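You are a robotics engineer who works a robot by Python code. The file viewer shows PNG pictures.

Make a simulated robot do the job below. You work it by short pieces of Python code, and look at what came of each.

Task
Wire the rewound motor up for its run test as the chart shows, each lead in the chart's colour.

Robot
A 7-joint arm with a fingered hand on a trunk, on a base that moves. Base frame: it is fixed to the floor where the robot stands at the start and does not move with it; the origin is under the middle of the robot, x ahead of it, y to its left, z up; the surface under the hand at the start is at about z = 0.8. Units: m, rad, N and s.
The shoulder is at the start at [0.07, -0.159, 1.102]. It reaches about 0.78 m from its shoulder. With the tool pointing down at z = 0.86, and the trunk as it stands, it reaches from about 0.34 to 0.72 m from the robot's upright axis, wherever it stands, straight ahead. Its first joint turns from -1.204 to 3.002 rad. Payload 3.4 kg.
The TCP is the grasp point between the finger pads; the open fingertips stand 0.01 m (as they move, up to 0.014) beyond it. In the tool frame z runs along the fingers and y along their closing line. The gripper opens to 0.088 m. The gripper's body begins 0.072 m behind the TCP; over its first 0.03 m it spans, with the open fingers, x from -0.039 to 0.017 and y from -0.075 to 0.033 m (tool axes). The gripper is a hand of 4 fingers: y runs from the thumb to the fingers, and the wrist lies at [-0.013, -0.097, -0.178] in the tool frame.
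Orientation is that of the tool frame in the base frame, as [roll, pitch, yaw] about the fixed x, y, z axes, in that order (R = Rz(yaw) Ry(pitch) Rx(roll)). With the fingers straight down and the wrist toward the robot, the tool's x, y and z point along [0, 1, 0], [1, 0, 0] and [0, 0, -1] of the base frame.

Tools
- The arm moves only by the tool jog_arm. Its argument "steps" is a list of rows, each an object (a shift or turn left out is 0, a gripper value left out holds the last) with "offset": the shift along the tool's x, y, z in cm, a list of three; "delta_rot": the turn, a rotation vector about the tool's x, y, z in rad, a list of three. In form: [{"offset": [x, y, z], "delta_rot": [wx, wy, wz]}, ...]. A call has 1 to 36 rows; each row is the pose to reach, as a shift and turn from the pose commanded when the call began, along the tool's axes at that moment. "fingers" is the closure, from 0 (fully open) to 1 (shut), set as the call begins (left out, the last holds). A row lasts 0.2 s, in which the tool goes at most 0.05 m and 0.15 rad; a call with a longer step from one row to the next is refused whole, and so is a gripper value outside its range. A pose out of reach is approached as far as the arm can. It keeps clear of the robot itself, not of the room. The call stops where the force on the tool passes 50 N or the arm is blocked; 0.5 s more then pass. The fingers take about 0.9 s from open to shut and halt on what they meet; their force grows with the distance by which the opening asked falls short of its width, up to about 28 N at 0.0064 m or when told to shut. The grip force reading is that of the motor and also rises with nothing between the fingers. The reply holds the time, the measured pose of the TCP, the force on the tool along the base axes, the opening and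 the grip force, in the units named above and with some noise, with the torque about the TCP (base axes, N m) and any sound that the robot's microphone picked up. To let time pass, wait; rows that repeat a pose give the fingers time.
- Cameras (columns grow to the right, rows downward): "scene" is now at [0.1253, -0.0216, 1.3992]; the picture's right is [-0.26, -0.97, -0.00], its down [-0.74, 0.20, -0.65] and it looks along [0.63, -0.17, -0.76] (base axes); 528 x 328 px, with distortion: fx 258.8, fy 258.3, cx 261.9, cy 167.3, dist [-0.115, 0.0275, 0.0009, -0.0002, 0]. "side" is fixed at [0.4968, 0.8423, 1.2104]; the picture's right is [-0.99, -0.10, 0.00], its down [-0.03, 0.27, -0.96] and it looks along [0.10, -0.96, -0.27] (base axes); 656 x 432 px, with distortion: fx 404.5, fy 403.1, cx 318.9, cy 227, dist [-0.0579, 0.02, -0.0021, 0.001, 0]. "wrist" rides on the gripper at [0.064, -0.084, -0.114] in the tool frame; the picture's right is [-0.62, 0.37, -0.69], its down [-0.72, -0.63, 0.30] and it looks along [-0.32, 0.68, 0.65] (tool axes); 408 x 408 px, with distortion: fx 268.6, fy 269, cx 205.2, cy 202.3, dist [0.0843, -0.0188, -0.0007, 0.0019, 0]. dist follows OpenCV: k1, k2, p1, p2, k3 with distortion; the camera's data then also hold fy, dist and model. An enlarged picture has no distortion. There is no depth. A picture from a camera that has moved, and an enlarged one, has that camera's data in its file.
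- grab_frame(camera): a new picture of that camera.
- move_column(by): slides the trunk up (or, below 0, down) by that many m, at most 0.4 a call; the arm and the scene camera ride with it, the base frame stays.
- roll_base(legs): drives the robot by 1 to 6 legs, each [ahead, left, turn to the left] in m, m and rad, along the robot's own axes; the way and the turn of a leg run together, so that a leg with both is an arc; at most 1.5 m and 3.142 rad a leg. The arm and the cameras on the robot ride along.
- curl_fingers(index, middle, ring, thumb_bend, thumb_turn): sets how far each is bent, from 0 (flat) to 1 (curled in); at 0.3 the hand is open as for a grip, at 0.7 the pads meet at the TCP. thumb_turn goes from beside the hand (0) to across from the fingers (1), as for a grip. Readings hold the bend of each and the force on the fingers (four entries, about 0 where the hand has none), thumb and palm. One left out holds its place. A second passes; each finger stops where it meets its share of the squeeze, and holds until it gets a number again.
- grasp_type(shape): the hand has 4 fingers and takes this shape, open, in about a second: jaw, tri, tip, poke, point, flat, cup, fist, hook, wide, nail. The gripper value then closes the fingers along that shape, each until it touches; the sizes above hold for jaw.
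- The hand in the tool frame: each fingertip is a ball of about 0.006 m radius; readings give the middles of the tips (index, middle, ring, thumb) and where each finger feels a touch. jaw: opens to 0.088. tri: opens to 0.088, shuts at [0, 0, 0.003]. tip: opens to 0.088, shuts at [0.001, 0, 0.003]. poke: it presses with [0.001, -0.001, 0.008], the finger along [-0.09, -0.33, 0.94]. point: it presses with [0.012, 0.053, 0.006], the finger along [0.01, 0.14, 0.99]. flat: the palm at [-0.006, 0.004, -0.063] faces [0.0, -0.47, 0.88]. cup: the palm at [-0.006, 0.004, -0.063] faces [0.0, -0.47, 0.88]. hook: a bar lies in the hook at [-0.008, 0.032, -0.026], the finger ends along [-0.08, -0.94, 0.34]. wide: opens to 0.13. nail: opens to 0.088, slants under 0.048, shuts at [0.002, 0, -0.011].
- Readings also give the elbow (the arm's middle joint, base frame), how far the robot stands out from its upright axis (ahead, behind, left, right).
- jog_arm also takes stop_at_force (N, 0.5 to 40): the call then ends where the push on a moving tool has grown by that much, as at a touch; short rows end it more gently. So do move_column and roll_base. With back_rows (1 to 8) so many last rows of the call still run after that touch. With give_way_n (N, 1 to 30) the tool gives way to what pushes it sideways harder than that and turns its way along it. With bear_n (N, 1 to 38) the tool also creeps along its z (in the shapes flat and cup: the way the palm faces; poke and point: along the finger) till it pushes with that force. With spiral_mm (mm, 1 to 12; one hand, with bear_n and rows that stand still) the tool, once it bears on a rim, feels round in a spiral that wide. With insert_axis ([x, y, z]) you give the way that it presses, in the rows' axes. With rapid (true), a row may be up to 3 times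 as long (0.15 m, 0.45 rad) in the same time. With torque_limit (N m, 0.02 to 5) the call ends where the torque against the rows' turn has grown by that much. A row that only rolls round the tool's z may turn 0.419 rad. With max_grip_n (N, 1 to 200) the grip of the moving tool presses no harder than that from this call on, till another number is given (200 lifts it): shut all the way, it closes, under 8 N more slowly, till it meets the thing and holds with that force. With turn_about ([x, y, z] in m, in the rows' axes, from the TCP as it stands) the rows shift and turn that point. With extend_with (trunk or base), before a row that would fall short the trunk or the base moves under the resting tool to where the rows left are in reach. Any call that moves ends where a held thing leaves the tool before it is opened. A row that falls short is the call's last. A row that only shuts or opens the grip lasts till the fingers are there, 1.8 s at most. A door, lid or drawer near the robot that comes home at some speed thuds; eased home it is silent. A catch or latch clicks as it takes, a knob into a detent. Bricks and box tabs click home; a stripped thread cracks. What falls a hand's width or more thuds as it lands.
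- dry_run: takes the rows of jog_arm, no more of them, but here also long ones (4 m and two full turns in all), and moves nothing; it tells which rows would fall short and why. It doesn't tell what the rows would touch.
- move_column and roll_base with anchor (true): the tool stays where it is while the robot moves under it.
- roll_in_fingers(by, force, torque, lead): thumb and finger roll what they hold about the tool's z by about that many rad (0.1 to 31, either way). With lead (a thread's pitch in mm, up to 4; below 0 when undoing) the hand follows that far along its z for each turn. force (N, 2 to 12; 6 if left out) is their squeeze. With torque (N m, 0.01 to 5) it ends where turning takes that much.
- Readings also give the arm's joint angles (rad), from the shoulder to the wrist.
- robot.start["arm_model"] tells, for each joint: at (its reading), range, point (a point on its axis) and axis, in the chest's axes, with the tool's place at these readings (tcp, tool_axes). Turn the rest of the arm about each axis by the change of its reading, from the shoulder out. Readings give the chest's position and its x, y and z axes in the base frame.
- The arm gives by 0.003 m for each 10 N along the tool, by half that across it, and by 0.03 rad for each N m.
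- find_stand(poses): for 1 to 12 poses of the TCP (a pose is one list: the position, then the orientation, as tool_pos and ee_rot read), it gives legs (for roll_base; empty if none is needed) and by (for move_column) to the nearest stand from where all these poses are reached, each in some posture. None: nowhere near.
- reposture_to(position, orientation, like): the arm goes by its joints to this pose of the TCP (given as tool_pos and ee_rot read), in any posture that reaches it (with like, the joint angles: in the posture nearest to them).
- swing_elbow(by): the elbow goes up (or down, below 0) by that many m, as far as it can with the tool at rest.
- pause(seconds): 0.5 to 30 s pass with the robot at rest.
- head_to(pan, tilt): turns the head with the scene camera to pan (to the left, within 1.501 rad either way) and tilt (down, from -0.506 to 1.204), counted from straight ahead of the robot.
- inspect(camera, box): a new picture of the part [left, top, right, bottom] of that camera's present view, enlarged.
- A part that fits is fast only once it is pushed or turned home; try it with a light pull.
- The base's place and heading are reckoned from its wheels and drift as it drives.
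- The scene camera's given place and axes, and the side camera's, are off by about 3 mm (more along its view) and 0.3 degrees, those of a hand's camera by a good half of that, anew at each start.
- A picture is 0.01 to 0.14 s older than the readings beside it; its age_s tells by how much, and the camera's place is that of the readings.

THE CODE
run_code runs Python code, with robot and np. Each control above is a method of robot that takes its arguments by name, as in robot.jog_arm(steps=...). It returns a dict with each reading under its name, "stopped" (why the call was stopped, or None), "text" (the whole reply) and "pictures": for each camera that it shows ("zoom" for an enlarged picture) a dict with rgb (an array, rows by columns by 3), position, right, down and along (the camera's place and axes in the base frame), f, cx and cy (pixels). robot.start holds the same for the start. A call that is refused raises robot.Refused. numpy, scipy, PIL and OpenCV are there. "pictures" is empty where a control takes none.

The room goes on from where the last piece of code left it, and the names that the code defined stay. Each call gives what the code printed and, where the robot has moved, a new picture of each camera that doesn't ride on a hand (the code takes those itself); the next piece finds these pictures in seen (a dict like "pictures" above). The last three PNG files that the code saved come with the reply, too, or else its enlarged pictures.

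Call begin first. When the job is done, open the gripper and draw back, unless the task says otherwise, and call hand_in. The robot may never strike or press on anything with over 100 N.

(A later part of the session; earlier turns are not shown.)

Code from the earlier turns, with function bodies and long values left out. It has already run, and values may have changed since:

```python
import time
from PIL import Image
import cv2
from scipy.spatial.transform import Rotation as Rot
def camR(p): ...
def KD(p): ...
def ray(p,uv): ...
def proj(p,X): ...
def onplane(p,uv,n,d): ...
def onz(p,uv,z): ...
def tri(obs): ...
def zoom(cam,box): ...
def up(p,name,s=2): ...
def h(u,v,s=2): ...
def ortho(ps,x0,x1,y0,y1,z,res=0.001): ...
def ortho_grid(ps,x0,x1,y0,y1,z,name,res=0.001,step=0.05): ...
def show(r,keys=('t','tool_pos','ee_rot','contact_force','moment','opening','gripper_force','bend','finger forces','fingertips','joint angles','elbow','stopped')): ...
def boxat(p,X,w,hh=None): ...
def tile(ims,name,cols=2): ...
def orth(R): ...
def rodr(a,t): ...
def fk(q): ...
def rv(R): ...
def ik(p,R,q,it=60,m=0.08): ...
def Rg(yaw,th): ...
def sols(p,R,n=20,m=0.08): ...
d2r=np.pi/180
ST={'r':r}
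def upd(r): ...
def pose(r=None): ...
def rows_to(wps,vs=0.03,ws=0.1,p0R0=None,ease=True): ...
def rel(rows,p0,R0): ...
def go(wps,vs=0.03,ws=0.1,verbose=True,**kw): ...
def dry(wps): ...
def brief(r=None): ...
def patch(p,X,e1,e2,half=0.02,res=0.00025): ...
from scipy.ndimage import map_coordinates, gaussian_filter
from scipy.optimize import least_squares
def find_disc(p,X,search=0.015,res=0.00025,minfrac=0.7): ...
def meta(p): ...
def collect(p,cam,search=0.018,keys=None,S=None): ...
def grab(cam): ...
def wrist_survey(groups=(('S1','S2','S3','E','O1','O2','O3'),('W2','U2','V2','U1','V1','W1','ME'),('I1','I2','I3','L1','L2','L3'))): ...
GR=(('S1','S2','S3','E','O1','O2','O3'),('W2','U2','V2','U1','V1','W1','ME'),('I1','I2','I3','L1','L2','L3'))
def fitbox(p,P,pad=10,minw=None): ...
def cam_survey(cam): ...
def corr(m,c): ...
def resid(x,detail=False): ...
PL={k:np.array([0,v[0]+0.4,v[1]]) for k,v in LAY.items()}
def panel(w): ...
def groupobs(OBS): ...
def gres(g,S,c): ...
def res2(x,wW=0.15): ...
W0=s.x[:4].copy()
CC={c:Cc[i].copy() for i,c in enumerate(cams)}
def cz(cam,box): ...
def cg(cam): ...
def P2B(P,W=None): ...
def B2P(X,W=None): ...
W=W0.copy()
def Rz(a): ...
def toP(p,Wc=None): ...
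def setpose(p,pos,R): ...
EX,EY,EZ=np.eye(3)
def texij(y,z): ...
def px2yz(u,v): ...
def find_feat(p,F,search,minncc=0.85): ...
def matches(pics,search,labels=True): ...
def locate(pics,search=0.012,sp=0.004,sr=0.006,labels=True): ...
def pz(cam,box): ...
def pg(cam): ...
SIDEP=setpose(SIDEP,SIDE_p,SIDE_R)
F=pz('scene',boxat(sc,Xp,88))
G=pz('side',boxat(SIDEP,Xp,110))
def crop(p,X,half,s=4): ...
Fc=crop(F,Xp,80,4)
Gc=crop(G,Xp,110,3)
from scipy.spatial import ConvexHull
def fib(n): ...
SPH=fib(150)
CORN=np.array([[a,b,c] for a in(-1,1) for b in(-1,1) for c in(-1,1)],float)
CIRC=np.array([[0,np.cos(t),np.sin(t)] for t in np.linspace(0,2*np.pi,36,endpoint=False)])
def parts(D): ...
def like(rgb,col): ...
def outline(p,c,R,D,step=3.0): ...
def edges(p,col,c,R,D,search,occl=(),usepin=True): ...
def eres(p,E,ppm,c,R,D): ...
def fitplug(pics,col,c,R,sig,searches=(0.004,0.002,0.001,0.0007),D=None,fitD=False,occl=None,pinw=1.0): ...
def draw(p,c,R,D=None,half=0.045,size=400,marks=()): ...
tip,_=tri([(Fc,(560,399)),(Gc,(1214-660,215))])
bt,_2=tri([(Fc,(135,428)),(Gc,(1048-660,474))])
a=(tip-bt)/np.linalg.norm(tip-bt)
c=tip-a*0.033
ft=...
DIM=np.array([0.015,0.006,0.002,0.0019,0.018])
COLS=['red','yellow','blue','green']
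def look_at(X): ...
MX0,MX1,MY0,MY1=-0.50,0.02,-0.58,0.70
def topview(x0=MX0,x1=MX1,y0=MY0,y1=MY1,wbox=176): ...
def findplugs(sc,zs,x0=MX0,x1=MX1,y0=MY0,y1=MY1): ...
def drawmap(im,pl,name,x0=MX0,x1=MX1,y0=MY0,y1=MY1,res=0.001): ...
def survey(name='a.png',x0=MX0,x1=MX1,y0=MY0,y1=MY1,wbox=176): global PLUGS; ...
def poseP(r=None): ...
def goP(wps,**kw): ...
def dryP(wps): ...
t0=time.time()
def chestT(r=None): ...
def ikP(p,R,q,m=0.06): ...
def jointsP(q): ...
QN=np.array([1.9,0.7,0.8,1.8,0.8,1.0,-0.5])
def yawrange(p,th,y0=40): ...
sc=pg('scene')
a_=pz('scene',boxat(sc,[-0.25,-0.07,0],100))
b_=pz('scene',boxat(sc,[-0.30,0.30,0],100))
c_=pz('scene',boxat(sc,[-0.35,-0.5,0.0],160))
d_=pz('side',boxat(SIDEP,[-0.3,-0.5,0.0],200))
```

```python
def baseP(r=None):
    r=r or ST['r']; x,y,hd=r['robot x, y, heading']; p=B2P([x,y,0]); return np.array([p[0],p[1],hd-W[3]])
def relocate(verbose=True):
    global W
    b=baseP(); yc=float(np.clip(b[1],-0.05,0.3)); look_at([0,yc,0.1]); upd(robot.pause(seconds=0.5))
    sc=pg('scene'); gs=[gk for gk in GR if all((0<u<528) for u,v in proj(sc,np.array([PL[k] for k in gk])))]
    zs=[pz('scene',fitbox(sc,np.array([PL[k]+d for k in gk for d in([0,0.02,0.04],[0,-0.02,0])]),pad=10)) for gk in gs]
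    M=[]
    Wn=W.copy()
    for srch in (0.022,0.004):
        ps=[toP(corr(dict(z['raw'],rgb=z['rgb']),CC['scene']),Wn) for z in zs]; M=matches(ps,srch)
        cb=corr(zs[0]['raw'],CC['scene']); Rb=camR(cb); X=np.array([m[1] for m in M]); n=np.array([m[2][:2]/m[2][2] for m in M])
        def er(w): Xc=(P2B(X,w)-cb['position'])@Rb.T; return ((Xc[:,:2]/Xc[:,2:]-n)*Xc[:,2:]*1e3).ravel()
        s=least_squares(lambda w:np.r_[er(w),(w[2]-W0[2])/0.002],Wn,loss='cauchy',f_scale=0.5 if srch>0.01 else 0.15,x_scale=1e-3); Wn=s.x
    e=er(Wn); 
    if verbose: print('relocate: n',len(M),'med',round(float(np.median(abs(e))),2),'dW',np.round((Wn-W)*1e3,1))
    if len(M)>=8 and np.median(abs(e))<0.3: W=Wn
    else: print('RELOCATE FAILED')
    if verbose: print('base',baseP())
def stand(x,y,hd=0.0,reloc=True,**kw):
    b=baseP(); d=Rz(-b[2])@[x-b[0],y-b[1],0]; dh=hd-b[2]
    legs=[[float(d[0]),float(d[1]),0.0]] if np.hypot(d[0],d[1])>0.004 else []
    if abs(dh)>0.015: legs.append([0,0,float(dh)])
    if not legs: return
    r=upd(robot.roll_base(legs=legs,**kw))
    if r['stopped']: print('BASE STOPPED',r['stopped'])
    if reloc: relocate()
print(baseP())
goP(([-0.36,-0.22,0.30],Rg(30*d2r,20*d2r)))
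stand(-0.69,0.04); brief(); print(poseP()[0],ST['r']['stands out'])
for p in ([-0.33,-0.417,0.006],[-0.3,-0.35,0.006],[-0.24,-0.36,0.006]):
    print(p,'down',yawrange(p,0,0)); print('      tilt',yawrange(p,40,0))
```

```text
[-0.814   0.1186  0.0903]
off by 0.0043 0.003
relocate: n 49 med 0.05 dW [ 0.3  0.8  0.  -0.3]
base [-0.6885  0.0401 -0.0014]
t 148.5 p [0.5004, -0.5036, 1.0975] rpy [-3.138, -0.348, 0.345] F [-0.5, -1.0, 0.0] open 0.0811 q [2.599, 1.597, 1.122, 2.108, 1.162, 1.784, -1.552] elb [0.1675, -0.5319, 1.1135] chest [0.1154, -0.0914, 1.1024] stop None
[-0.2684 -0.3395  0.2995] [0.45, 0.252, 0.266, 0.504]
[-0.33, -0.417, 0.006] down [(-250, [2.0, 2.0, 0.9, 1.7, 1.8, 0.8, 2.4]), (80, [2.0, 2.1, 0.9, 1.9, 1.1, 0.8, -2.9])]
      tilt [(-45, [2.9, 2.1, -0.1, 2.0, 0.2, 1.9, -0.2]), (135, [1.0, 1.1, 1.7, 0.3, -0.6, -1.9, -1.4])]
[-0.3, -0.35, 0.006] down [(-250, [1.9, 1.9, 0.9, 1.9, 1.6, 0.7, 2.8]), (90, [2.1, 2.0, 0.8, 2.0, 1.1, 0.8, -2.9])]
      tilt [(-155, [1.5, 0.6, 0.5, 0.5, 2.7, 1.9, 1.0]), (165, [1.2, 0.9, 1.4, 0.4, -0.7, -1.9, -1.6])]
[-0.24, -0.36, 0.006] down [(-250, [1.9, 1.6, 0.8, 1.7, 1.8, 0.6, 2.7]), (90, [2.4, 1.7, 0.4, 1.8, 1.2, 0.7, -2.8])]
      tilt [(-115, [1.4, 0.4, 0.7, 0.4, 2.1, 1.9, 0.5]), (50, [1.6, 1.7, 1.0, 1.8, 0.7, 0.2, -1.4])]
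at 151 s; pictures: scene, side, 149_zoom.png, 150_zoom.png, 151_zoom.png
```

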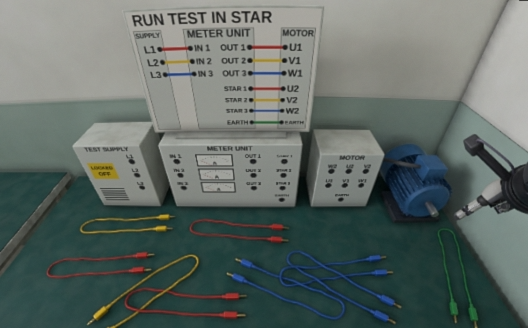

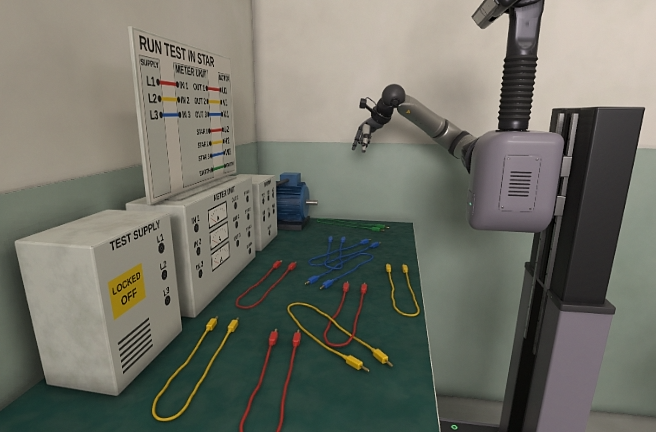

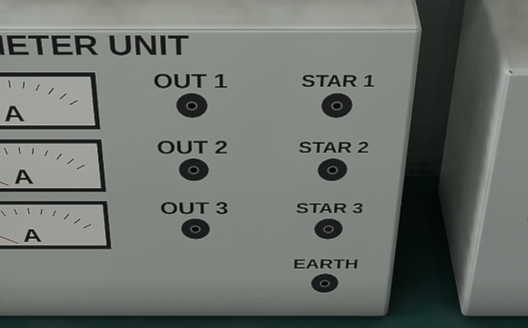

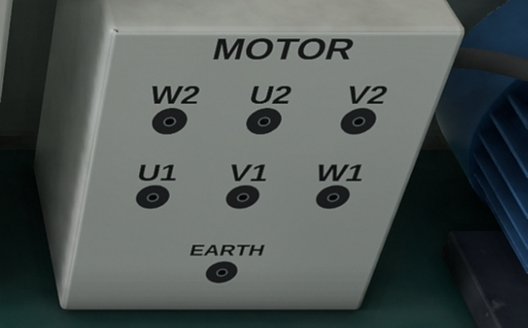

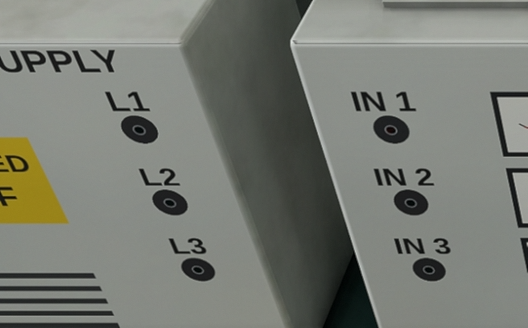

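```python
pl=dict(PLUGS[18]); hy=pl['yaw']-np.pi
Rd=Rg(hy,0)
print(dryP([(pl['c']+[0,0,0.06],Rd),(pl['c']+[0,0,0.002],Rd),([-0.30,-0.38,0.04],Rg(hy-0.8,0)),([-0.27,-0.35,0.04],Rg(hy-1.6,0)),([-0.25,-0.35,0.04],Rg(hy-2.4,0)),([-0.25,-0.35,0.01],Rg(hy-2.7,0))]))
goP((pl['c']+[0,0,0.10],Rd),fingers=0.64)
goP((pl['c']+[0,0,0.035],Rd),vs=0.015); upd(robot.pause(seconds=0.5)); brief(); print(poseP(),ST['r']['fingertips'])
w=pg('wrist'); z=pz('wrist',boxat(w,pl['c'],140))
ft=fitplug([z],'green',pl['c'],Rz(pl['yaw']),[.004,.004,.003,.01,.01,.1],searches=(0.005,0.003,0.0015,0.001))
print(ft['c'],pl['c'],Rot.from_matrix(ft['R']).as_euler('xyz')/d2r,ft['n'],ft['med'])
tile([w['rgb'],draw(z,ft['c'],ft['R'])],'a.png')
```

```text
every row is in reach
fingertips at the last pose, as now bent (base frame): [[0.518, -0.469, 0.805], [0.526, -0.52, 0.846], [0.54, -0.523, 0.854], [0.519, -0.567, 0.806]]
t 158.3 p [0.4296, -0.5769, 0.8384] rpy [3.135, 0.003, -0.432] F [-0.8, -0.6, 0.5] open 0.0309 q [2.183, 1.525, 0.661, 1.909, 1.019, 1.735, -0.813] elb [0.183, -0.5339, 1.103] chest [0.1155, -0.0915, 1.1024] stop None
(array([-0.3324, -0.4188,  0.0404]), array([[ 0.9419, -0.3357, -0.005 ],
       [-0.3358, -0.9419, -0.0052],
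       [-0.003 ,  0.0066, -1.    ]])) [[0.0003, 0.0214, 0.0028], [-0.0069, -0.0034, -0.0387], [-0.0207, -0.0058, -0.0474], [-0.0002, -0.0219, 0.0029]]
[-0.3325 -0.4184  0.0042] [-0.3318 -0.4168  0.006 ] [  0.0619  -0.0019 159.8284] [(45, 0)] [0.023]
at 158 s; pictures: scene, side, a.png
```

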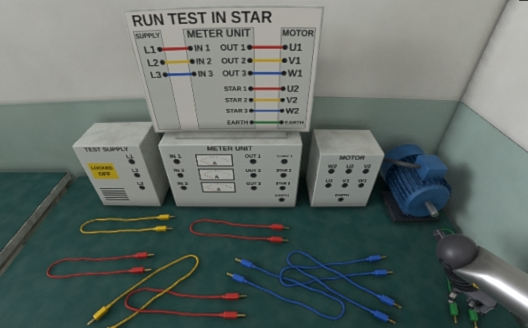

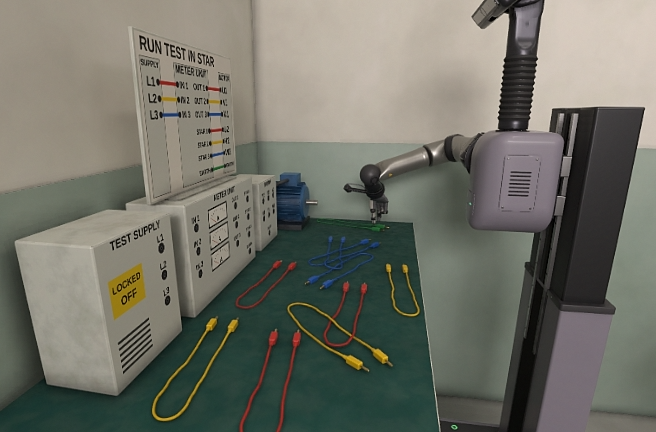

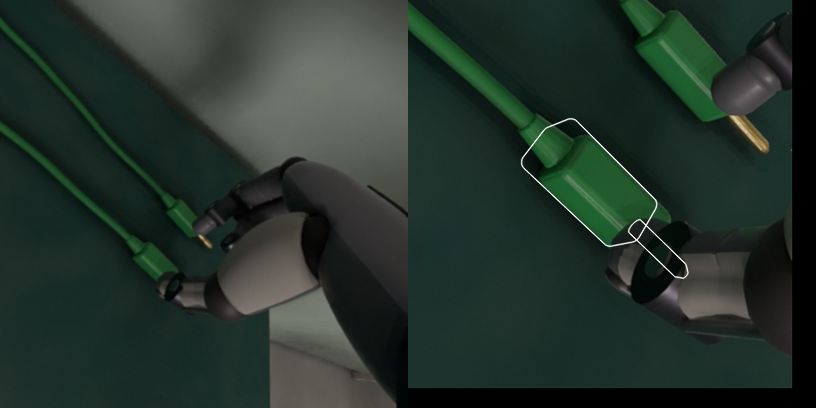

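```python
def coarse(p,col,c,R,search=0.012,plane=EZ,yaws=(0,)):
    ppm=p['f']/((c-p['position'])@p['along']); L=np.clip(like(p['rgb'],col),0,None); Pn=np.clip(like(p['rgb'],'pin'),-10,40)
    L=np.minimum(L,np.percentile(L[L>12],50) if (L>12).sum()>30 else 30); L/=max(L.max(),1); best=None
    for dy in yaws:
        Rr=Rot.from_rotvec(plane*dy).as_matrix()@R; hulls=outline(p,c,Rr,DIM)[1]; u,v=np.round(proj(p,c)[0]).astype(int); hp=int(0.04*ppm)
        ms=[]
        for hh in hulls:
            m=np.zeros((2*hp+1,2*hp+1),np.uint8); cv2.fillConvexPoly(m,np.round(hh-[u-hp,v-hp]).astype(np.int32),1); ms.append(m)
        body=ms[0]>0; k=int(0.0035*ppm)*2+1; ring=(cv2.dilate(ms[0],cv2.getStructuringElement(cv2.MORPH_ELLIPSE,(k,k)))>0)&~body&~(ms[2]>0)
        pin=(ms[1]>0)&~body
        K=(body/body.sum()-ring/ring.sum()).astype(np.float32)
        s=cv2.filter2D(L,-1,K,borderType=cv2.BORDER_CONSTANT)
        if pin.sum()>10: s=s+0.15*cv2.filter2D(Pn/50*(L<0.9),-1,(pin/pin.sum()).astype(np.float32),borderType=cv2.BORDER_CONSTANT)
        vv,uu=np.mgrid[:s.shape[0],:s.shape[1]]; s[np.hypot(uu-u,vv-v)>search*ppm]=-9
        i,j=np.unravel_index(s.argmax(),s.shape)
        if best is None or s[i,j]>best[0]: best=(float(s[i,j]),onplane(p,proj(p,c)[0]+[j-u,i-v],plane,c@plane),Rr)
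    return best
def see_plug(col,c,yaw,name=None,search=0.012):
    w=pg('wrist'); dist=(c-w['position'])@w['along']; z=pz('wrist',boxat(w,c,int(np.clip(0.095*w['f']/dist,68,300))))
    sc_,c1,R1=coarse(z,col,c,Rz(yaw),search,yaws=(-0.2,-0.1,0,0.1,0.2))
    ft=fitplug([z],col,c1,R1,[.004,.004,.003,.02,.02,.1],searches=(0.003,0.002,0.001,0.0007))
    ft['yaw']=float(np.arctan2(ft['R'][1,0],ft['R'][0,0])); ft['score']=sc_; ft['z']=z; ft['im']=draw(z,ft['c'],ft['R'],half=0.04,size=330)
    print('seen: d',np.round((ft['c']-c)*1e3,1),'dyaw',round(((ft['yaw']-yaw+np.pi)%(2*np.pi)-np.pi)/d2r,1),ft['n'],ft['med'],'score',round(sc_,2))
    return ft
goP((pl['c']+[0,0,0.035]-Rd[:,0]*0.03,Rd),vs=0.015); upd(robot.pause(seconds=0.5))
ft=see_plug('green',pl['c'],pl['yaw'])
f2=fitplug([ft['z']],'green',ft['c'],ft['R'],[.001,.001,.001,.002,.002,.1],fitD=True,searches=(0.001,0.0007)); print(f2['D']*1e3,f2['med'])
tile([ft['im'],draw(ft['z'],f2['c'],f2['R'],f2['D'],half=0.04,size=330)],'a.png')
```

```text
seen: d [-4.7 -0.9 -0.4] dyaw -0.9 [(72, 39)] [0.035] score 0.92
[15.366   6.2748  3.0029  1.9054 17.8448] [0.03]
at 160 s; pictures: scene, side, a.png
```

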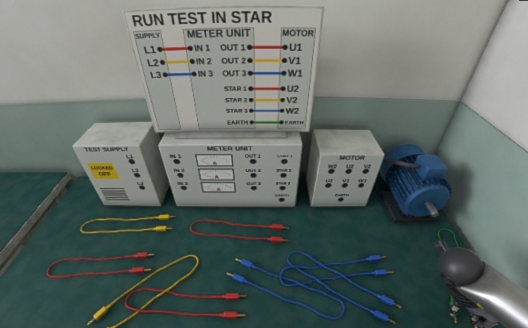

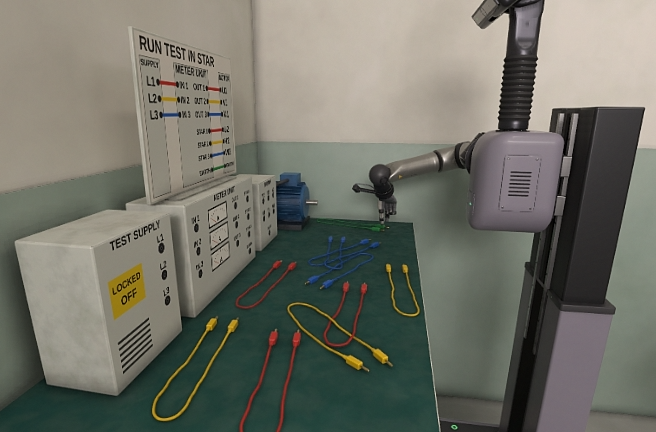

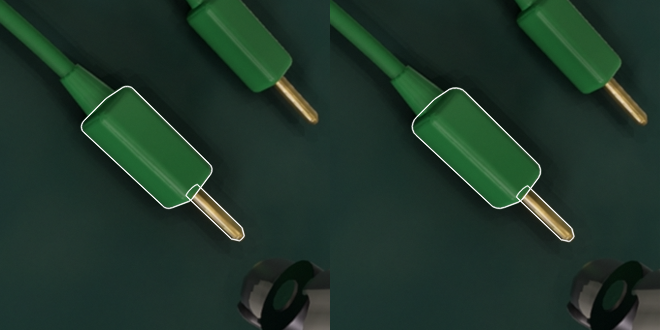

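```python
def line(d,step,**kw):
    """straight move by d (panel frame) from the commanded pose, in rows of the given step"""
    p,R=poseP(); d=np.array(d,float); n=max(1,int(np.ceil(np.linalg.norm(d)/step))); hold=kw.pop('hold',0)
    rows=[{'offset':[float(x) for x in 100*R.T@d*(i+1)/n]} for i in range(n)]; rows+=[rows[-1]]*hold
    return upd(robot.jog_arm(steps=rows,**kw))
def still(n=3,**kw): return upd(robot.jog_arm(steps=[{'offset':[0,0,0]}]*n,**kw))
c=ft['c'].copy(); Rd=Rg(ft['yaw']-np.pi,0)
goP((np.r_[c[:2],0.035],Rd),vs=0.015); goP((np.r_[c[:2],0.016],Rd),vs=0.008,stop_at_force=4); print(poseP()[0]-c)
r=line([0,0,-0.012],0.0007,stop_at_force=2.0); print(r['text']); print(poseP()[0])
w=pg('wrist'); z=pz('wrist',boxat(w,c,140)); zs=pz('side',boxat(SIDEP,c,110)); tile([z,zs],'a.png')
```

```text
[-0.0011  0.0003  0.0103]
t: 165.4
tool_pos: [0.4236, -0.5754, 0.811]
ee_rot: [3.137, 0.007, -0.442]
contact_force: [0.5, -0.2, -0.2]
moment: [0.0, 0.03, 0.03]
opening: 0.0315
gripper_force: 0.1
shape: tip
bend: [0.55, 0.93, 0.95, 0.56, 1.0]
finger forces: [0.1, 0.1, 0.1, 0.1, 0.0, 0.0]
fingertips: [[0.0002, 0.021, 0.0031], [-0.0069, -0.0034, -0.0387], [-0.0207, -0.0058, -0.0474], [0.0004, -0.0232, 0.0031]]
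joint angles: [2.135, 1.496, 0.606, 1.89, 1.021, 1.648, -0.75]
elbow: [0.1885, -0.533, 1.1034]
joints allow a turn about the tool's z of: [4.363, -1.745]
trunk travel left (down, up): [-0.726, 0.114]
robot x, y, heading: [0.1159, -0.088, -0.091]
stands out: [0.468, 0.252, 0.266, 0.5]
chest position: [0.1154, -0.0915, 1.1024]
chest axes: [[0.9962, -0.0877, -0.0001], [0.0877, 0.9961, 0.0018], [-0.0001, -0.0018, 1.0]]
head pan, tilt: [0.007, 0.689]
stopped in row 9: the force on the tool changed by as much as was asked; the commanded pose now lies on the row's line, as far along as the tool got
[-0.3385 -0.4179  0.013 ]
at 165 s; pictures: scene, side, a.png
```

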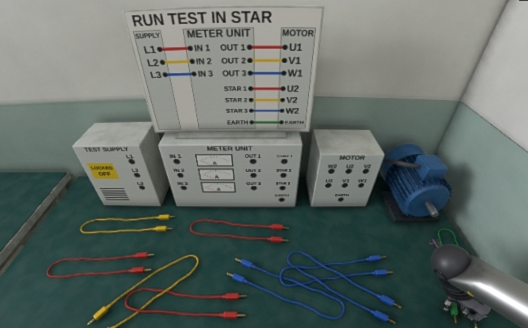

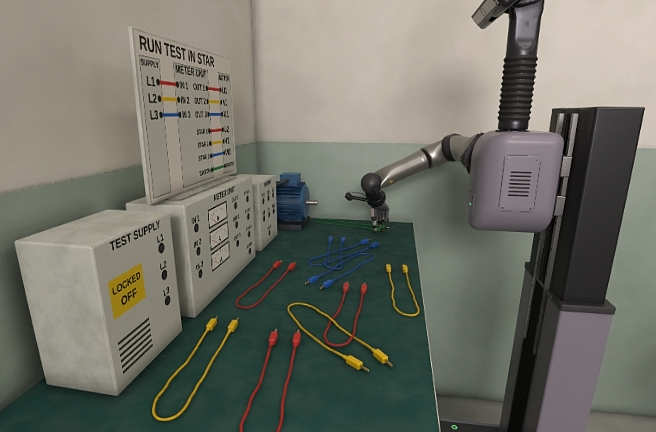

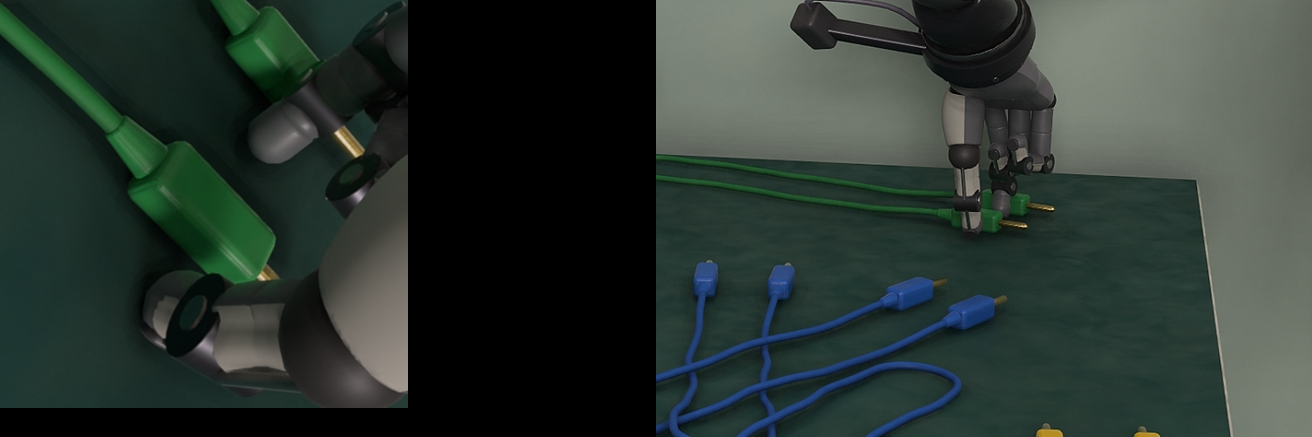

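```python
def intool(ft):
    p,R=poseP(); return R.T@(ft['c']-p),R.T@ft['R']
for i in range(3):
    r=line([0,0,-0.001],0.001,hold=4)
    ft2=see_plug('green',c,ft['yaw'],search=0.006)
    print(np.round(poseP()[0],4),r['mean force'],r['finger forces'],r['fingertips'][0],r['fingertips'][3],intool(ft2)[0])
    if r['mean force'][2]>3: break
tile([ft2['im']],'a.png',1)
```

```text
seen: d [-1.1  0.9 -1.3] dyaw 0.1 [(66, 5)] [0.054] score 0.78
[-0.3387 -0.4175  0.0129] [-0.57, -0.16, 2.0] [1.5, 0.0, 0.0, 0.1, 0.6, 0.1] [0.0002, 0.021, 0.0031] [0.0004, -0.0232, 0.0031] [ 0.0009 -0.001   0.0085]
seen: d [-1.   0.5 -0.8] dyaw -0.0 [(66, 5)] [0.063] score 0.79
[-0.337  -0.4166  0.0121] [-0.86, 0.22, 4.05] [3.3, 0.1, 0.1, 0.0, 0.5, 0.0] [-0.0001, 0.0214, 0.003] [0.0002, -0.0222, 0.0023] [-0.0001  0.0006  0.0073]
at 168 s; pictures: scene, side, a.png
```

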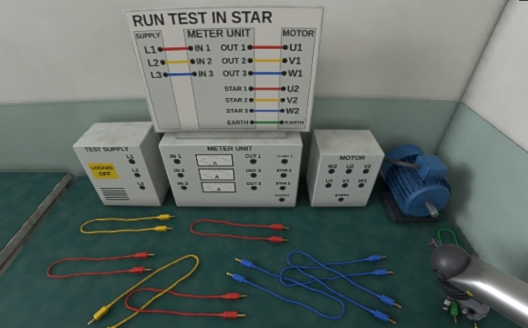

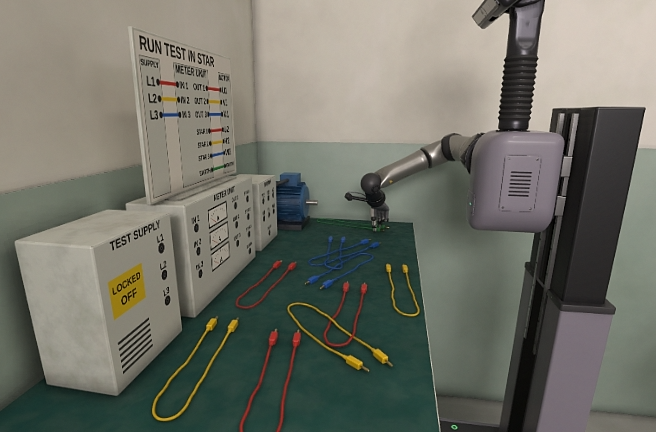

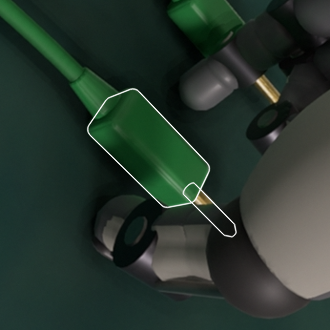

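```python
r=line([0,0,0.002],0.001,hold=2); print(poseP()[0],r['mean force'])
r=still(8,fingers=1.0,max_grip_n=10); print(r['text'])
r=line([0,0,0.02],0.004,hold=3); print(r['opening'],r['finger forces'],r['fingertips'],r['mean force'],r['stopped'])
p,R=poseP(); ft2=see_plug('green',p+R@[0,0,0.007],ft['yaw'],search=0.008); print(intool(ft2))
zs=pz('side',boxat(SIDEP,p,110)); tile([ft2['z'],crop(zs,p,70,3)],'a.png')
```

```text
[-0.3366 -0.4164  0.0134] [0.44, 0.27, 1.31]
t: 171.3
tool_pos: [0.4254, -0.5743, 0.8112]
ee_rot: [3.138, 0.009, -0.443]
contact_force: [-0.6, -0.4, 0.6]
mean force: [-0.11, -0.1, 0.97]
moment: [-0.01, -0.03, -0.01]
opening: 0.0066
gripper_force: 10.0
shape: tip
bend: [0.69, 0.99, 1.0, 0.65, 1.0]
finger forces: [9.7, 0.0, 0.0, 0.0, 9.5, 0.0]
fingertips: [[0.0035, 0.0062, 0.0031], [-0.0069, -0.0033, -0.0479], [-0.0212, -0.0061, -0.0531], [0.0001, -0.0122, 0.0023]]
touch: [[0.0026, 0.0039, 0.0038], -, -, [-0.0004, -0.008, 0.0025]]
joint angles: [2.133, 1.489, 0.606, 1.888, 1.025, 1.646, -0.747]
elbow: [0.1935, -0.5347, 1.1047]
joints allow a turn about the tool's z of: [4.363, -1.745]
trunk travel left (down, up): [-0.726, 0.114]
robot x, y, heading: [0.1159, -0.088, -0.091]
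stands out: [0.469, 0.252, 0.266, 0.5]
chest position: [0.1154, -0.0914, 1.1024]
chest axes: [[0.9962, -0.0877, 0.0], [0.0877, 0.9961, 0.0017], [-0.0001, -0.0017, 1.0]]
head pan, tilt: [0.007, 0.689]
0.007 [10.1, 0.0, 0.1, 0.0, 9.9, 0.0] [[0.0035, 0.0062, 0.0031], [-0.0072, -0.002, -0.0483], [-0.0202, -0.0036, -0.0555], [0.0015, -0.0125, 0.0027]] [-0.01, 0.53, -0.1] None
seen: d [ 1.6 -1.8 -1.6] dyaw 4.1 [(50, 0)] [0.062] score 0.61
(array([0.0022, 0.0011, 0.0086]), array([[-0.9974,  0.0685, -0.0209],
       [ 0.0682,  0.9976,  0.0115],
       [ 0.0216,  0.0101, -0.9997]]))
at 173 s; pictures: scene, side, a.png
```

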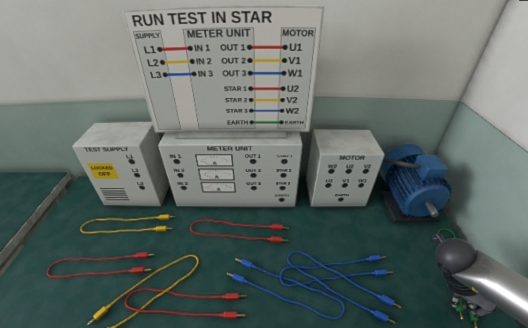

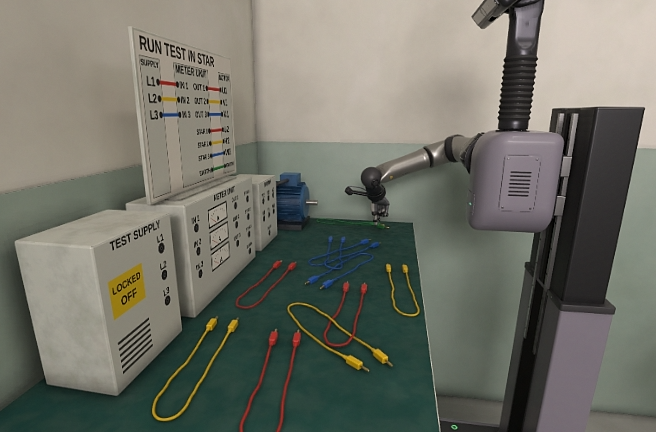

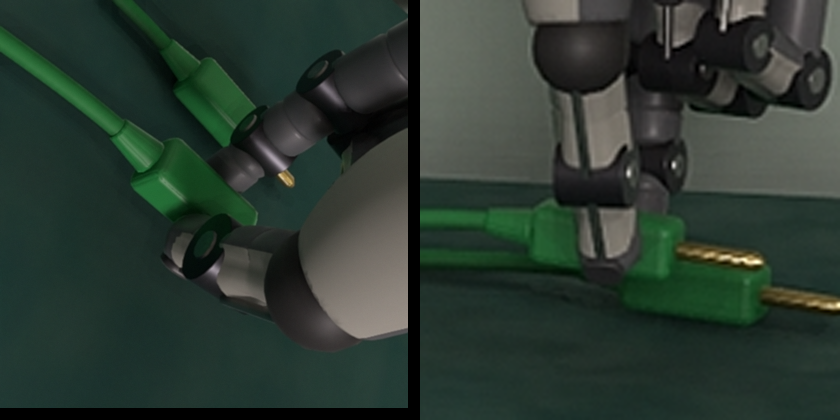

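```python
p,R=poseP(); hy=np.arctan2(R[1,0],R[0,0]); print(hy/d2r)
path=[([-0.33,-0.405,0.045],Rg(hy-0.5,0)),([-0.30,-0.38,0.045],Rg(hy-1.3,0)),([-0.265,-0.36,0.045],Rg(hy-2.1,0)),([-0.225,-0.355,0.04],Rg(-175*d2r,0))]
print(dryP(path))
for wp in path:
    r=goP(wp,vs=0.02,ws=0.1); brief(); print(r['stands out'])
    if r['stopped']: break
```

```text
-20.135250520327443
every row is in reach
fingertips at the last pose, as now bent (base frame): [[0.537, -0.516, 0.835], [0.548, -0.525, 0.888], [0.562, -0.526, 0.894], [0.539, -0.535, 0.837]]
t 175.3 p [0.4312, -0.5632, 0.8427] rpy [-3.138, -0.006, -0.942] F [0.6, -0.3, -0.7] open 0.0075 q [2.121, 1.335, 0.67, 1.724, 1.396, 1.791, -0.375] elb [0.2288, -0.529, 1.1281] chest [0.1156, -0.0915, 1.1024] stop None
[0.493, 0.252, 0.266, 0.493]
t 178.0 p [0.4664, -0.5414, 0.8439] rpy [3.14, 0.0, -1.74] F [0.8, -0.7, 0.3] open 0.0072 q [1.913, 1.091, 0.764, 1.271, 1.97, 1.794, 0.122] elb [0.2952, -0.5065, 1.135] chest [0.1147, -0.0901, 1.104] stop None
[0.537, 0.251, 0.266, 0.512]
t 181.5 p [0.5017, -0.5242, 0.8441] rpy [-3.138, 0.006, -2.544] F [0.3, 0.2, 0.3] open 0.0061 q [1.805, 1.063, 0.836, 1.018, 2.379, 1.693, 0.663] elb [0.3038, -0.4988, 1.1223] chest [0.1148, -0.0902, 1.104] stop None
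[0.548, 0.251, 0.266, 0.536]
t 183.5 p [0.5438, -0.5238, 0.8361] rpy [3.14, -0.002, 3.139] F [-0.4, -0.9, 0.2] open 0.0061 q [1.744, 1.07, 0.871, 0.923, 2.595, 1.468, 1.082] elb [0.3056, -0.502, 1.1122] chest [0.1149, -0.0902, 1.104] stop None
[0.534, 0.251, 0.266, 0.549]
at 184 s; pictures: scene, side
```

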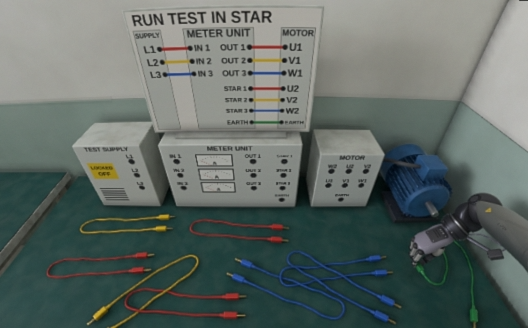

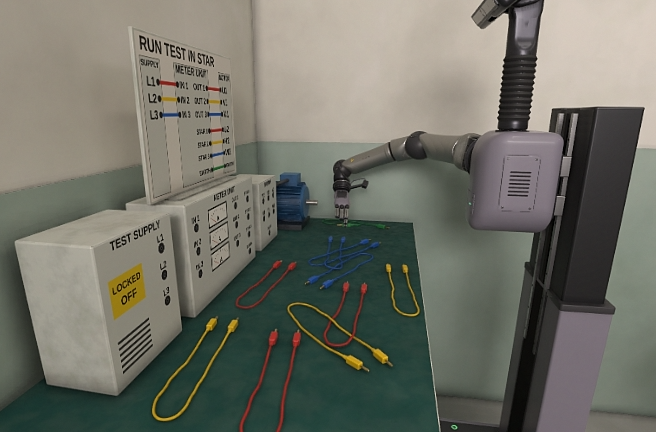

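```python
def touch_down(zfast=0.018,f=2.0):
    p,R=poseP()
    if p[2]>zfast+0.002:
        r=line([0,0,zfast-p[2]],0.004,stop_at_force=4)
        if r['stopped']: print('early touch at',poseP()[0]); return r
    r=line([0,0,-0.016],0.0007,stop_at_force=f)
    print('touch at',np.round(poseP()[0],4),bool(r['stopped']))
    return r
print(ST['r']['fingertips'],ST['r'].get('touch'))
touch_down()
still(5,fingers=0.66); line([0,0,0.035],0.006,hold=1)
p,R=poseP(); c=np.r_[p[:2],0.006]
goP((p-R[:,0]*0.03,R),vs=0.015)
ft=see_plug('green',c,5*d2r); print(ft['c'],ft['yaw']/d2r)
tile([pg('wrist'),ft['im']],'a.png')
```

```text
[[0.0035, 0.0062, 0.0031], [-0.0072, -0.002, -0.0483], [-0.0202, -0.0036, -0.0555], [0.003, -0.0118, 0.0022]] [[0.0043, 0.0041, 0.0041], None, None, [0.0029, -0.0073, 0.0028]]
touch at [-0.2262 -0.3541  0.0125] True
seen: d [-3.5  0.3 -1. ] dyaw 32.1 [(71, 36)] [0.073] score 0.45
[-0.2286 -0.3529  0.005 ] 37.070046477223684
at 193 s; pictures: scene, side, a.png
```

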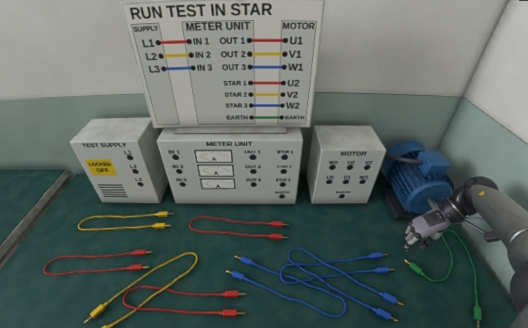

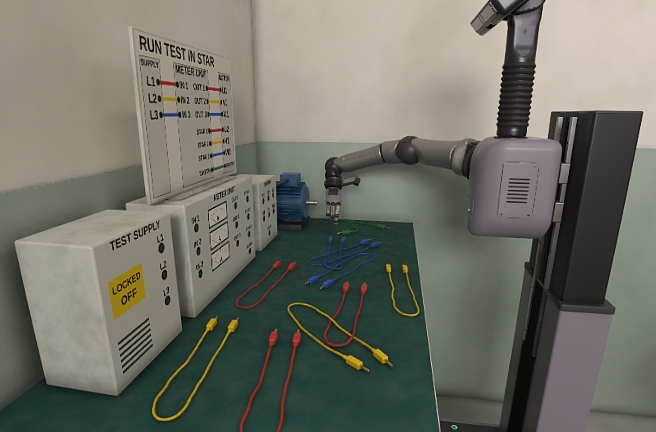

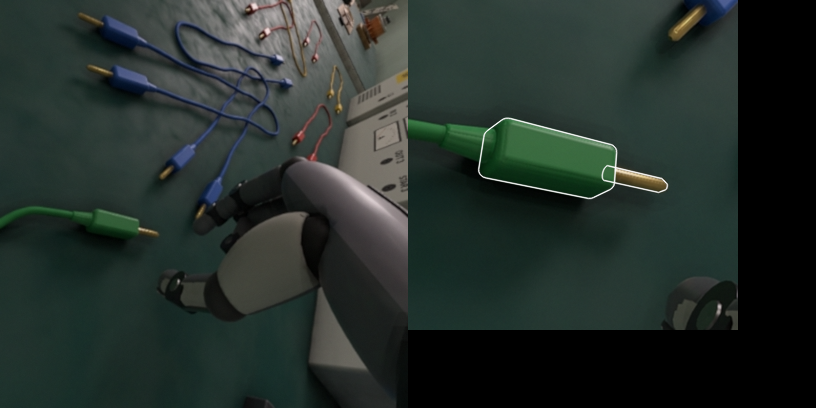

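```python
TH=40*d2r
def yaw_of(R): return float(np.arctan2(-R[0,1]*-1,R[1,1]*-1)) if False else float(np.arctan2(R[0,1],-R[1,1]))
def tilt_of(R):
    y=yaw_of(R); a=np.array([np.cos(y),np.sin(y),0]); return float(np.arctan2(R[:,2]@a,-R[2,2]))
def turnpath(p1,yaw1,th1,yaw0=None,n=None):
    """waypoints from the present pose, the heading going from yaw0 to yaw1 the way given (no wrapping)"""
    p0,R0=poseP(); y0=yaw_of(R0)
    if yaw0 is not None: y0=y0+2*np.pi*round((yaw0-y0)/(2*np.pi))
    t0=tilt_of(R0); n=n or max(1,int(np.ceil(abs(yaw1-y0)/0.7)))
    return [(p0+(np.array(p1)-p0)*s,Rg(y0+(yaw1-y0)*s,t0+(th1-t0)*s)) for s in np.arange(1,n+1)/n]
def rows_to(wps,vs=0.03,ws=0.1,p0R0=None,ease=True):
    p0,R0=p0R0 or pose(); segs=[]; pa,Ra=p0,R0
    for pb,Rb in wps:
        pb=np.array(pb,float); w=rv(Ra.T@Rb); segs.append((pa,Ra,pb,w,max(np.linalg.norm(pb-pa)/vs,np.linalg.norm(w)/ws,1e-6))); pa,Ra=pb,Rb
    cs=np.r_[0,np.cumsum([s[4] for s in segs])]; n=max(1,int(np.ceil(cs[-1]))); wt=np.ones(n)
    if ease and n>=3: wt=np.ones(n+2); wt[[0,-1]]=0.35; wt[[1,-2]]=0.7
    rows=[]
    for u in np.cumsum(wt)/wt.sum()*cs[-1]:
        k=min(len(segs)-1,np.searchsorted(cs,u-1e-9)-1); pa,Ra,pb,w,L=segs[k]; s=(u-cs[k])/L
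        rows.append((pa+s*(pb-pa),Ra@Rot.from_rotvec(s*w).as_matrix()))
    return rows
def go(wps,vs=0.03,ws=0.1,verbose=True,**kw):
    if isinstance(wps,tuple): wps=[wps]
    rows=rows_to(wps,vs,ws)
    while rows:
        p0,R0=pose(); n=min(len(rows),int(2.6/ws),34)
        if 0<len(rows)-n<3: n-=3
        ch=rows[:n]; rows=rows[n:]
        r=upd(robot.jog_arm(steps=rel(ch,p0,R0),**kw)); kw.pop('fingers',None)
        if r['stopped']:
            if verbose: print('STOPPED:',r['stopped'])
            break
    p,R=pose(); e=np.linalg.norm(p-np.array(wps[-1][0])); ea=np.linalg.norm(rv(R.T@wps[-1][1]))
    if verbose and (e>0.006 or ea>0.03): print('off by',round(e,4),round(ea,3))
    return r
g18=dict(col='green',c=ft['c'],yaw=ft['yaw'])
line([-0.03,0.02,0.06],0.015)
a=np.array([np.cos(g18['yaw']),np.sin(g18['yaw']),0])
path=turnpath([-0.28,-0.33,0.11],-20*d2r,10*d2r,yaw0=-175*d2r)+[(g18['c']-0.03*a+[0,0,0.08],Rg(g18['yaw'],TH)),(g18['c']-0.025*a+[0,0,0.035],Rg(g18['yaw'],TH))]
print(dryP(path+[(g18['c']+[0,0,0.007],Rg(g18['yaw'],TH))]))
```

```text
would fall short: row 5, 6, 7 (row 5: joint 5, 6 at its end (1 is at the shoulder); short by 0.033 m and 3.002 rad; another posture of the arm reaches the last pose; with extend_with the robot looks for a place from which the rows are in reach)
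fingertips at the last pose, as now bent (base frame): [[0.55, -0.537, 0.809], [0.509, -0.534, 0.838], [0.495, -0.539, 0.834], [0.528, -0.501, 0.81]]
at 194 s; pictures: scene, side
```

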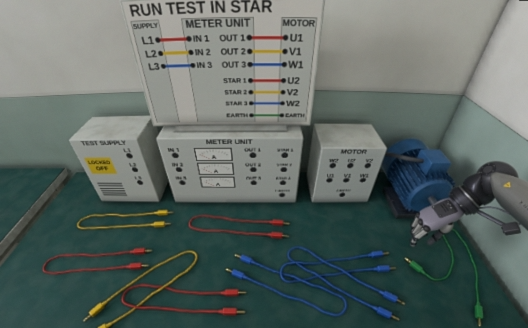

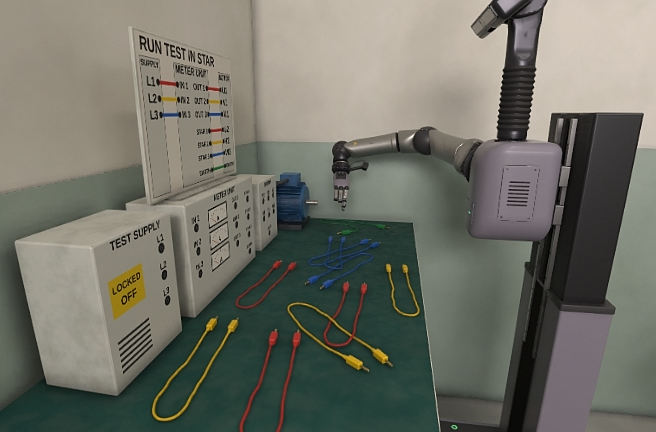

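```python
def rel(rows,p0,R0):
    out=[]; prev=np.zeros(3)
    for p,R in rows:
        w=rv(R0.T@R); n=np.linalg.norm(w)
        if n>1e-6:
            w=min([w*(1+k*2*np.pi/n) for k in(-1,0,1)],key=lambda x:np.linalg.norm(x-prev))
        prev=w; out.append({'offset':[float(x) for x in 100*R0.T@(p-p0)],'delta_rot':[float(x) for x in w]})
    return out
def okP(wps,quiet=False):
    if isinstance(wps,tuple): wps=[wps]
    t=dryP(wps).split('\n')[0]
    if not t.startswith('every row') and not quiet: print('DRY:',t)
    return t.startswith('every row')
if okP(path[:4]): goP(path[:4]); brief()
if okP(path[4:]+[(g18['c']+[0,0,0.007],Rg(g18['yaw'],TH))]):
    goP(path[4:]); brief(); upd(robot.pause(seconds=0.5))
    ft=see_plug('green',g18['c'],g18['yaw']); tile([pg('wrist'),ft['im']],'a.png')
```

```text
t 200.8 p [0.4913, -0.4933, 0.9077] rpy [-3.141, -0.171, -0.443] F [0.3, 0.6, 0.3] open 0.0312 q [2.611, 1.049, 0.316, 2.039, 1.408, 1.625, -0.449] elb [0.2486, -0.4992, 1.1975] chest [0.1157, -0.091, 1.0833] stop None
t 205.3 p [0.5192, -0.5336, 0.8377] rpy [3.139, -0.7, 0.56] F [-0.3, 0.4, -1.0] open 0.0311 q [2.492, 2.244, 0.646, 2.056, 0.78, 0.829, -1.852] elb [0.0731, -0.4748, 0.9416] chest [0.1151, -0.0903, 1.0838] stop None
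seen: d [ 0.3 -4.9 -2.6] dyaw 0.2 [(56, 42)] [0.043] score 0.76
at 206 s; pictures: scene, side, a.png
```

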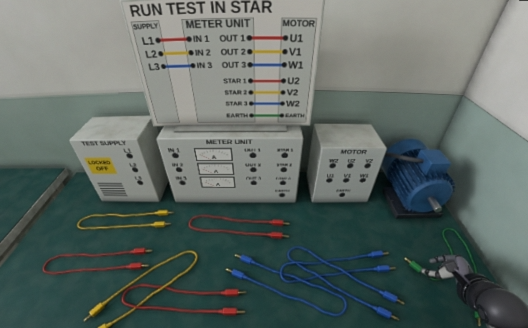

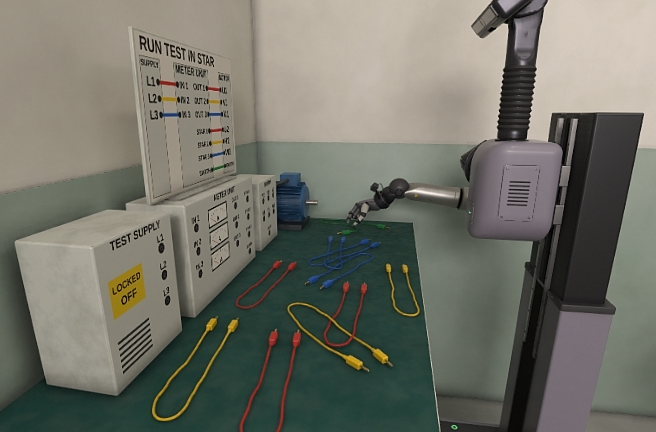

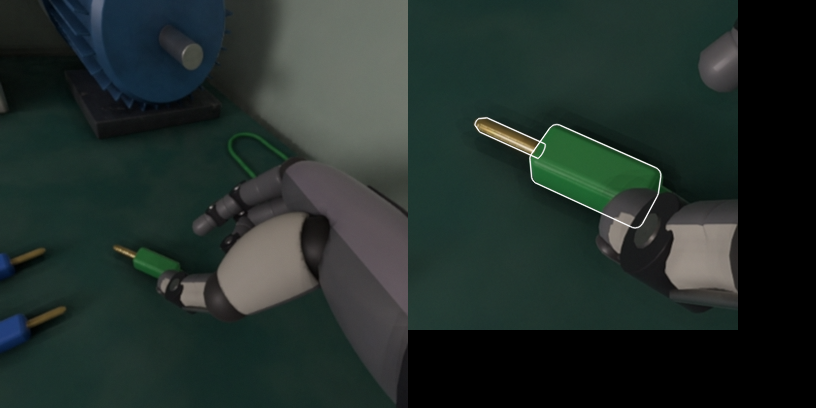

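```python
r=upd(robot.swing_elbow(by=0.10)); brief()
ft=see_plug('green',g18['c'],g18['yaw'])
def on_table(ft,z=0.0055):
    o=ft['z']['position']; v=ft['c']-o; return o+v*(z-o[2])/v[2]
c=on_table(ft); yaw=ft['yaw']; a=np.array([np.cos(yaw),np.sin(yaw),0]); print(c)
tgt=c-0.0055*a; Rt=Rg(yaw,TH)
goP((np.r_[tgt[:2],0.034],Rt),vs=0.012); goP((np.r_[tgt[:2],0.019],Rt),vs=0.006,stop_at_force=4); print(poseP()[0]-tgt)
r=touch_down(); r=still(3); print(r['mean force'],r['finger forces'],r.get('touch'))
w=pg('wrist'); z=pz('wrist',boxat(w,c,140)); zs=pz('side',boxat(SIDEP,c,110)); tile([z,crop(zs,c+[-0.01,0,0.01],70,3)],'a.png')
```

```text
t 207.1 p [0.5184, -0.5341, 0.8386] rpy [3.139, -0.7, 0.56] F [0.0, -0.2, 0.5] open 0.0311 q [1.95, 1.951, 0.895, 2.053, 0.686, 0.567, -1.414] elb [0.0772, -0.5148, 1.038] chest [0.1147, -0.0908, 1.0842] stop None
seen: d [ 0.9 -4.6 -2.6] dyaw 0.0 [(58, 42)] [0.044] score 0.76
[-0.2293 -0.3567  0.0055]
[-0.0004  0.0018  0.0126]
touch at [-0.2351 -0.3563  0.0114] True
[0.03, -0.87, 2.55] [0.1, 0.0, 0.0, 0.0, 3.0, 0.0] [None, None, None, [-0.0047, -0.023, 0.0097]]
at 213 s; pictures: scene, side, a.png
```

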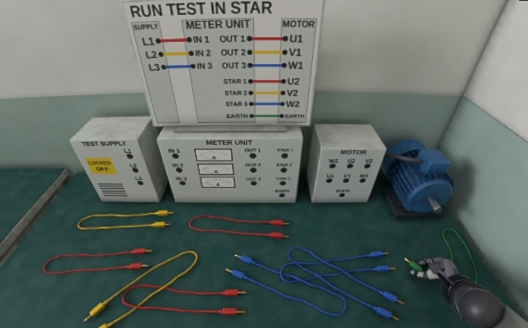

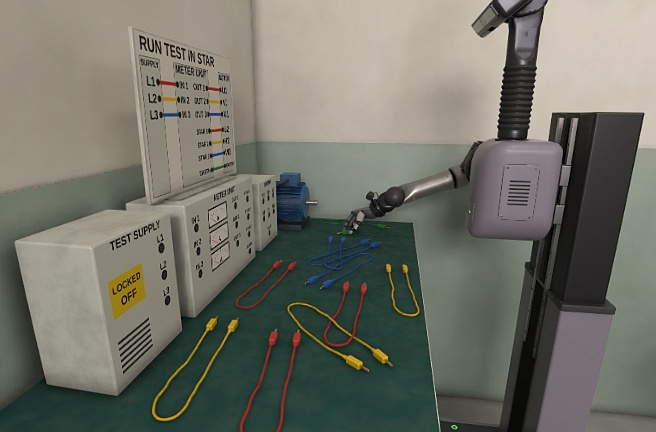

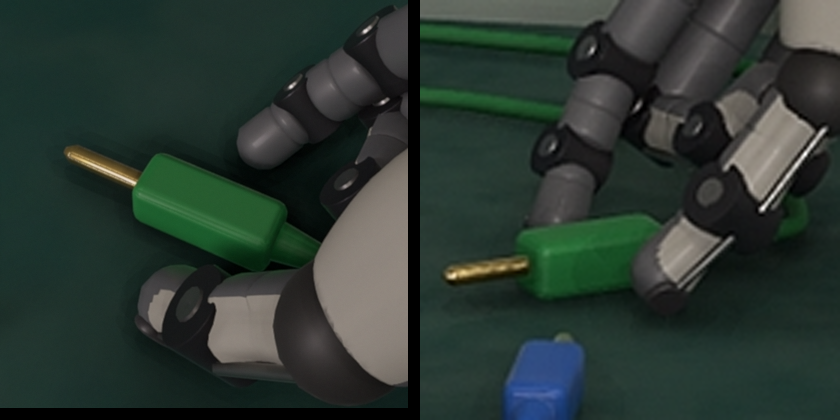

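```python
def fing(r=None):
    r=r or ST['r']; print('open',r['opening'],'ff',r['finger forces'],'tips',r['fingertips'][0],r['fingertips'][3],'touch',r.get('touch'),'F',r.get('mean force',r['contact_force']))
r=line([0,0,0.0012],0.0012,hold=1)
r=still(8,fingers=1.0,max_grip_n=15); fing()
r=line([0,0,0.03],0.004,hold=3); fing(); print(r['stopped'])
w=pg('wrist'); p,R=poseP(); z=pz('wrist',boxat(w,p+a*0.01,130)); zs=pz('side',boxat(SIDEP,p,110)); tile([z,crop(zs,p,70,3)],'a.png')
```

```text
open 0.0067 ff [13.6, 0.0, 0.0, 0.0, 13.6, 0.0] tips [0.0014, 0.0068, 0.0032] [-0.0003, -0.0112, 0.0022] touch [[0.0011, 0.004, 0.0027], None, None, [-0.0004, -0.0078, 0.0024]] F [0.08, 0.0, 0.0]
open 0.0063 ff [13.9, 0.0, 0.0, 0.1, 13.8, 0.0] tips [0.0014, 0.0068, 0.0032] [-0.0003, -0.0112, 0.0022] touch [[0.001, 0.0039, 0.003], None, None, [-0.0001, -0.0077, 0.0017]] F [0.02, -0.11, -0.3]
None
at 219 s; pictures: scene, side, a.png
```

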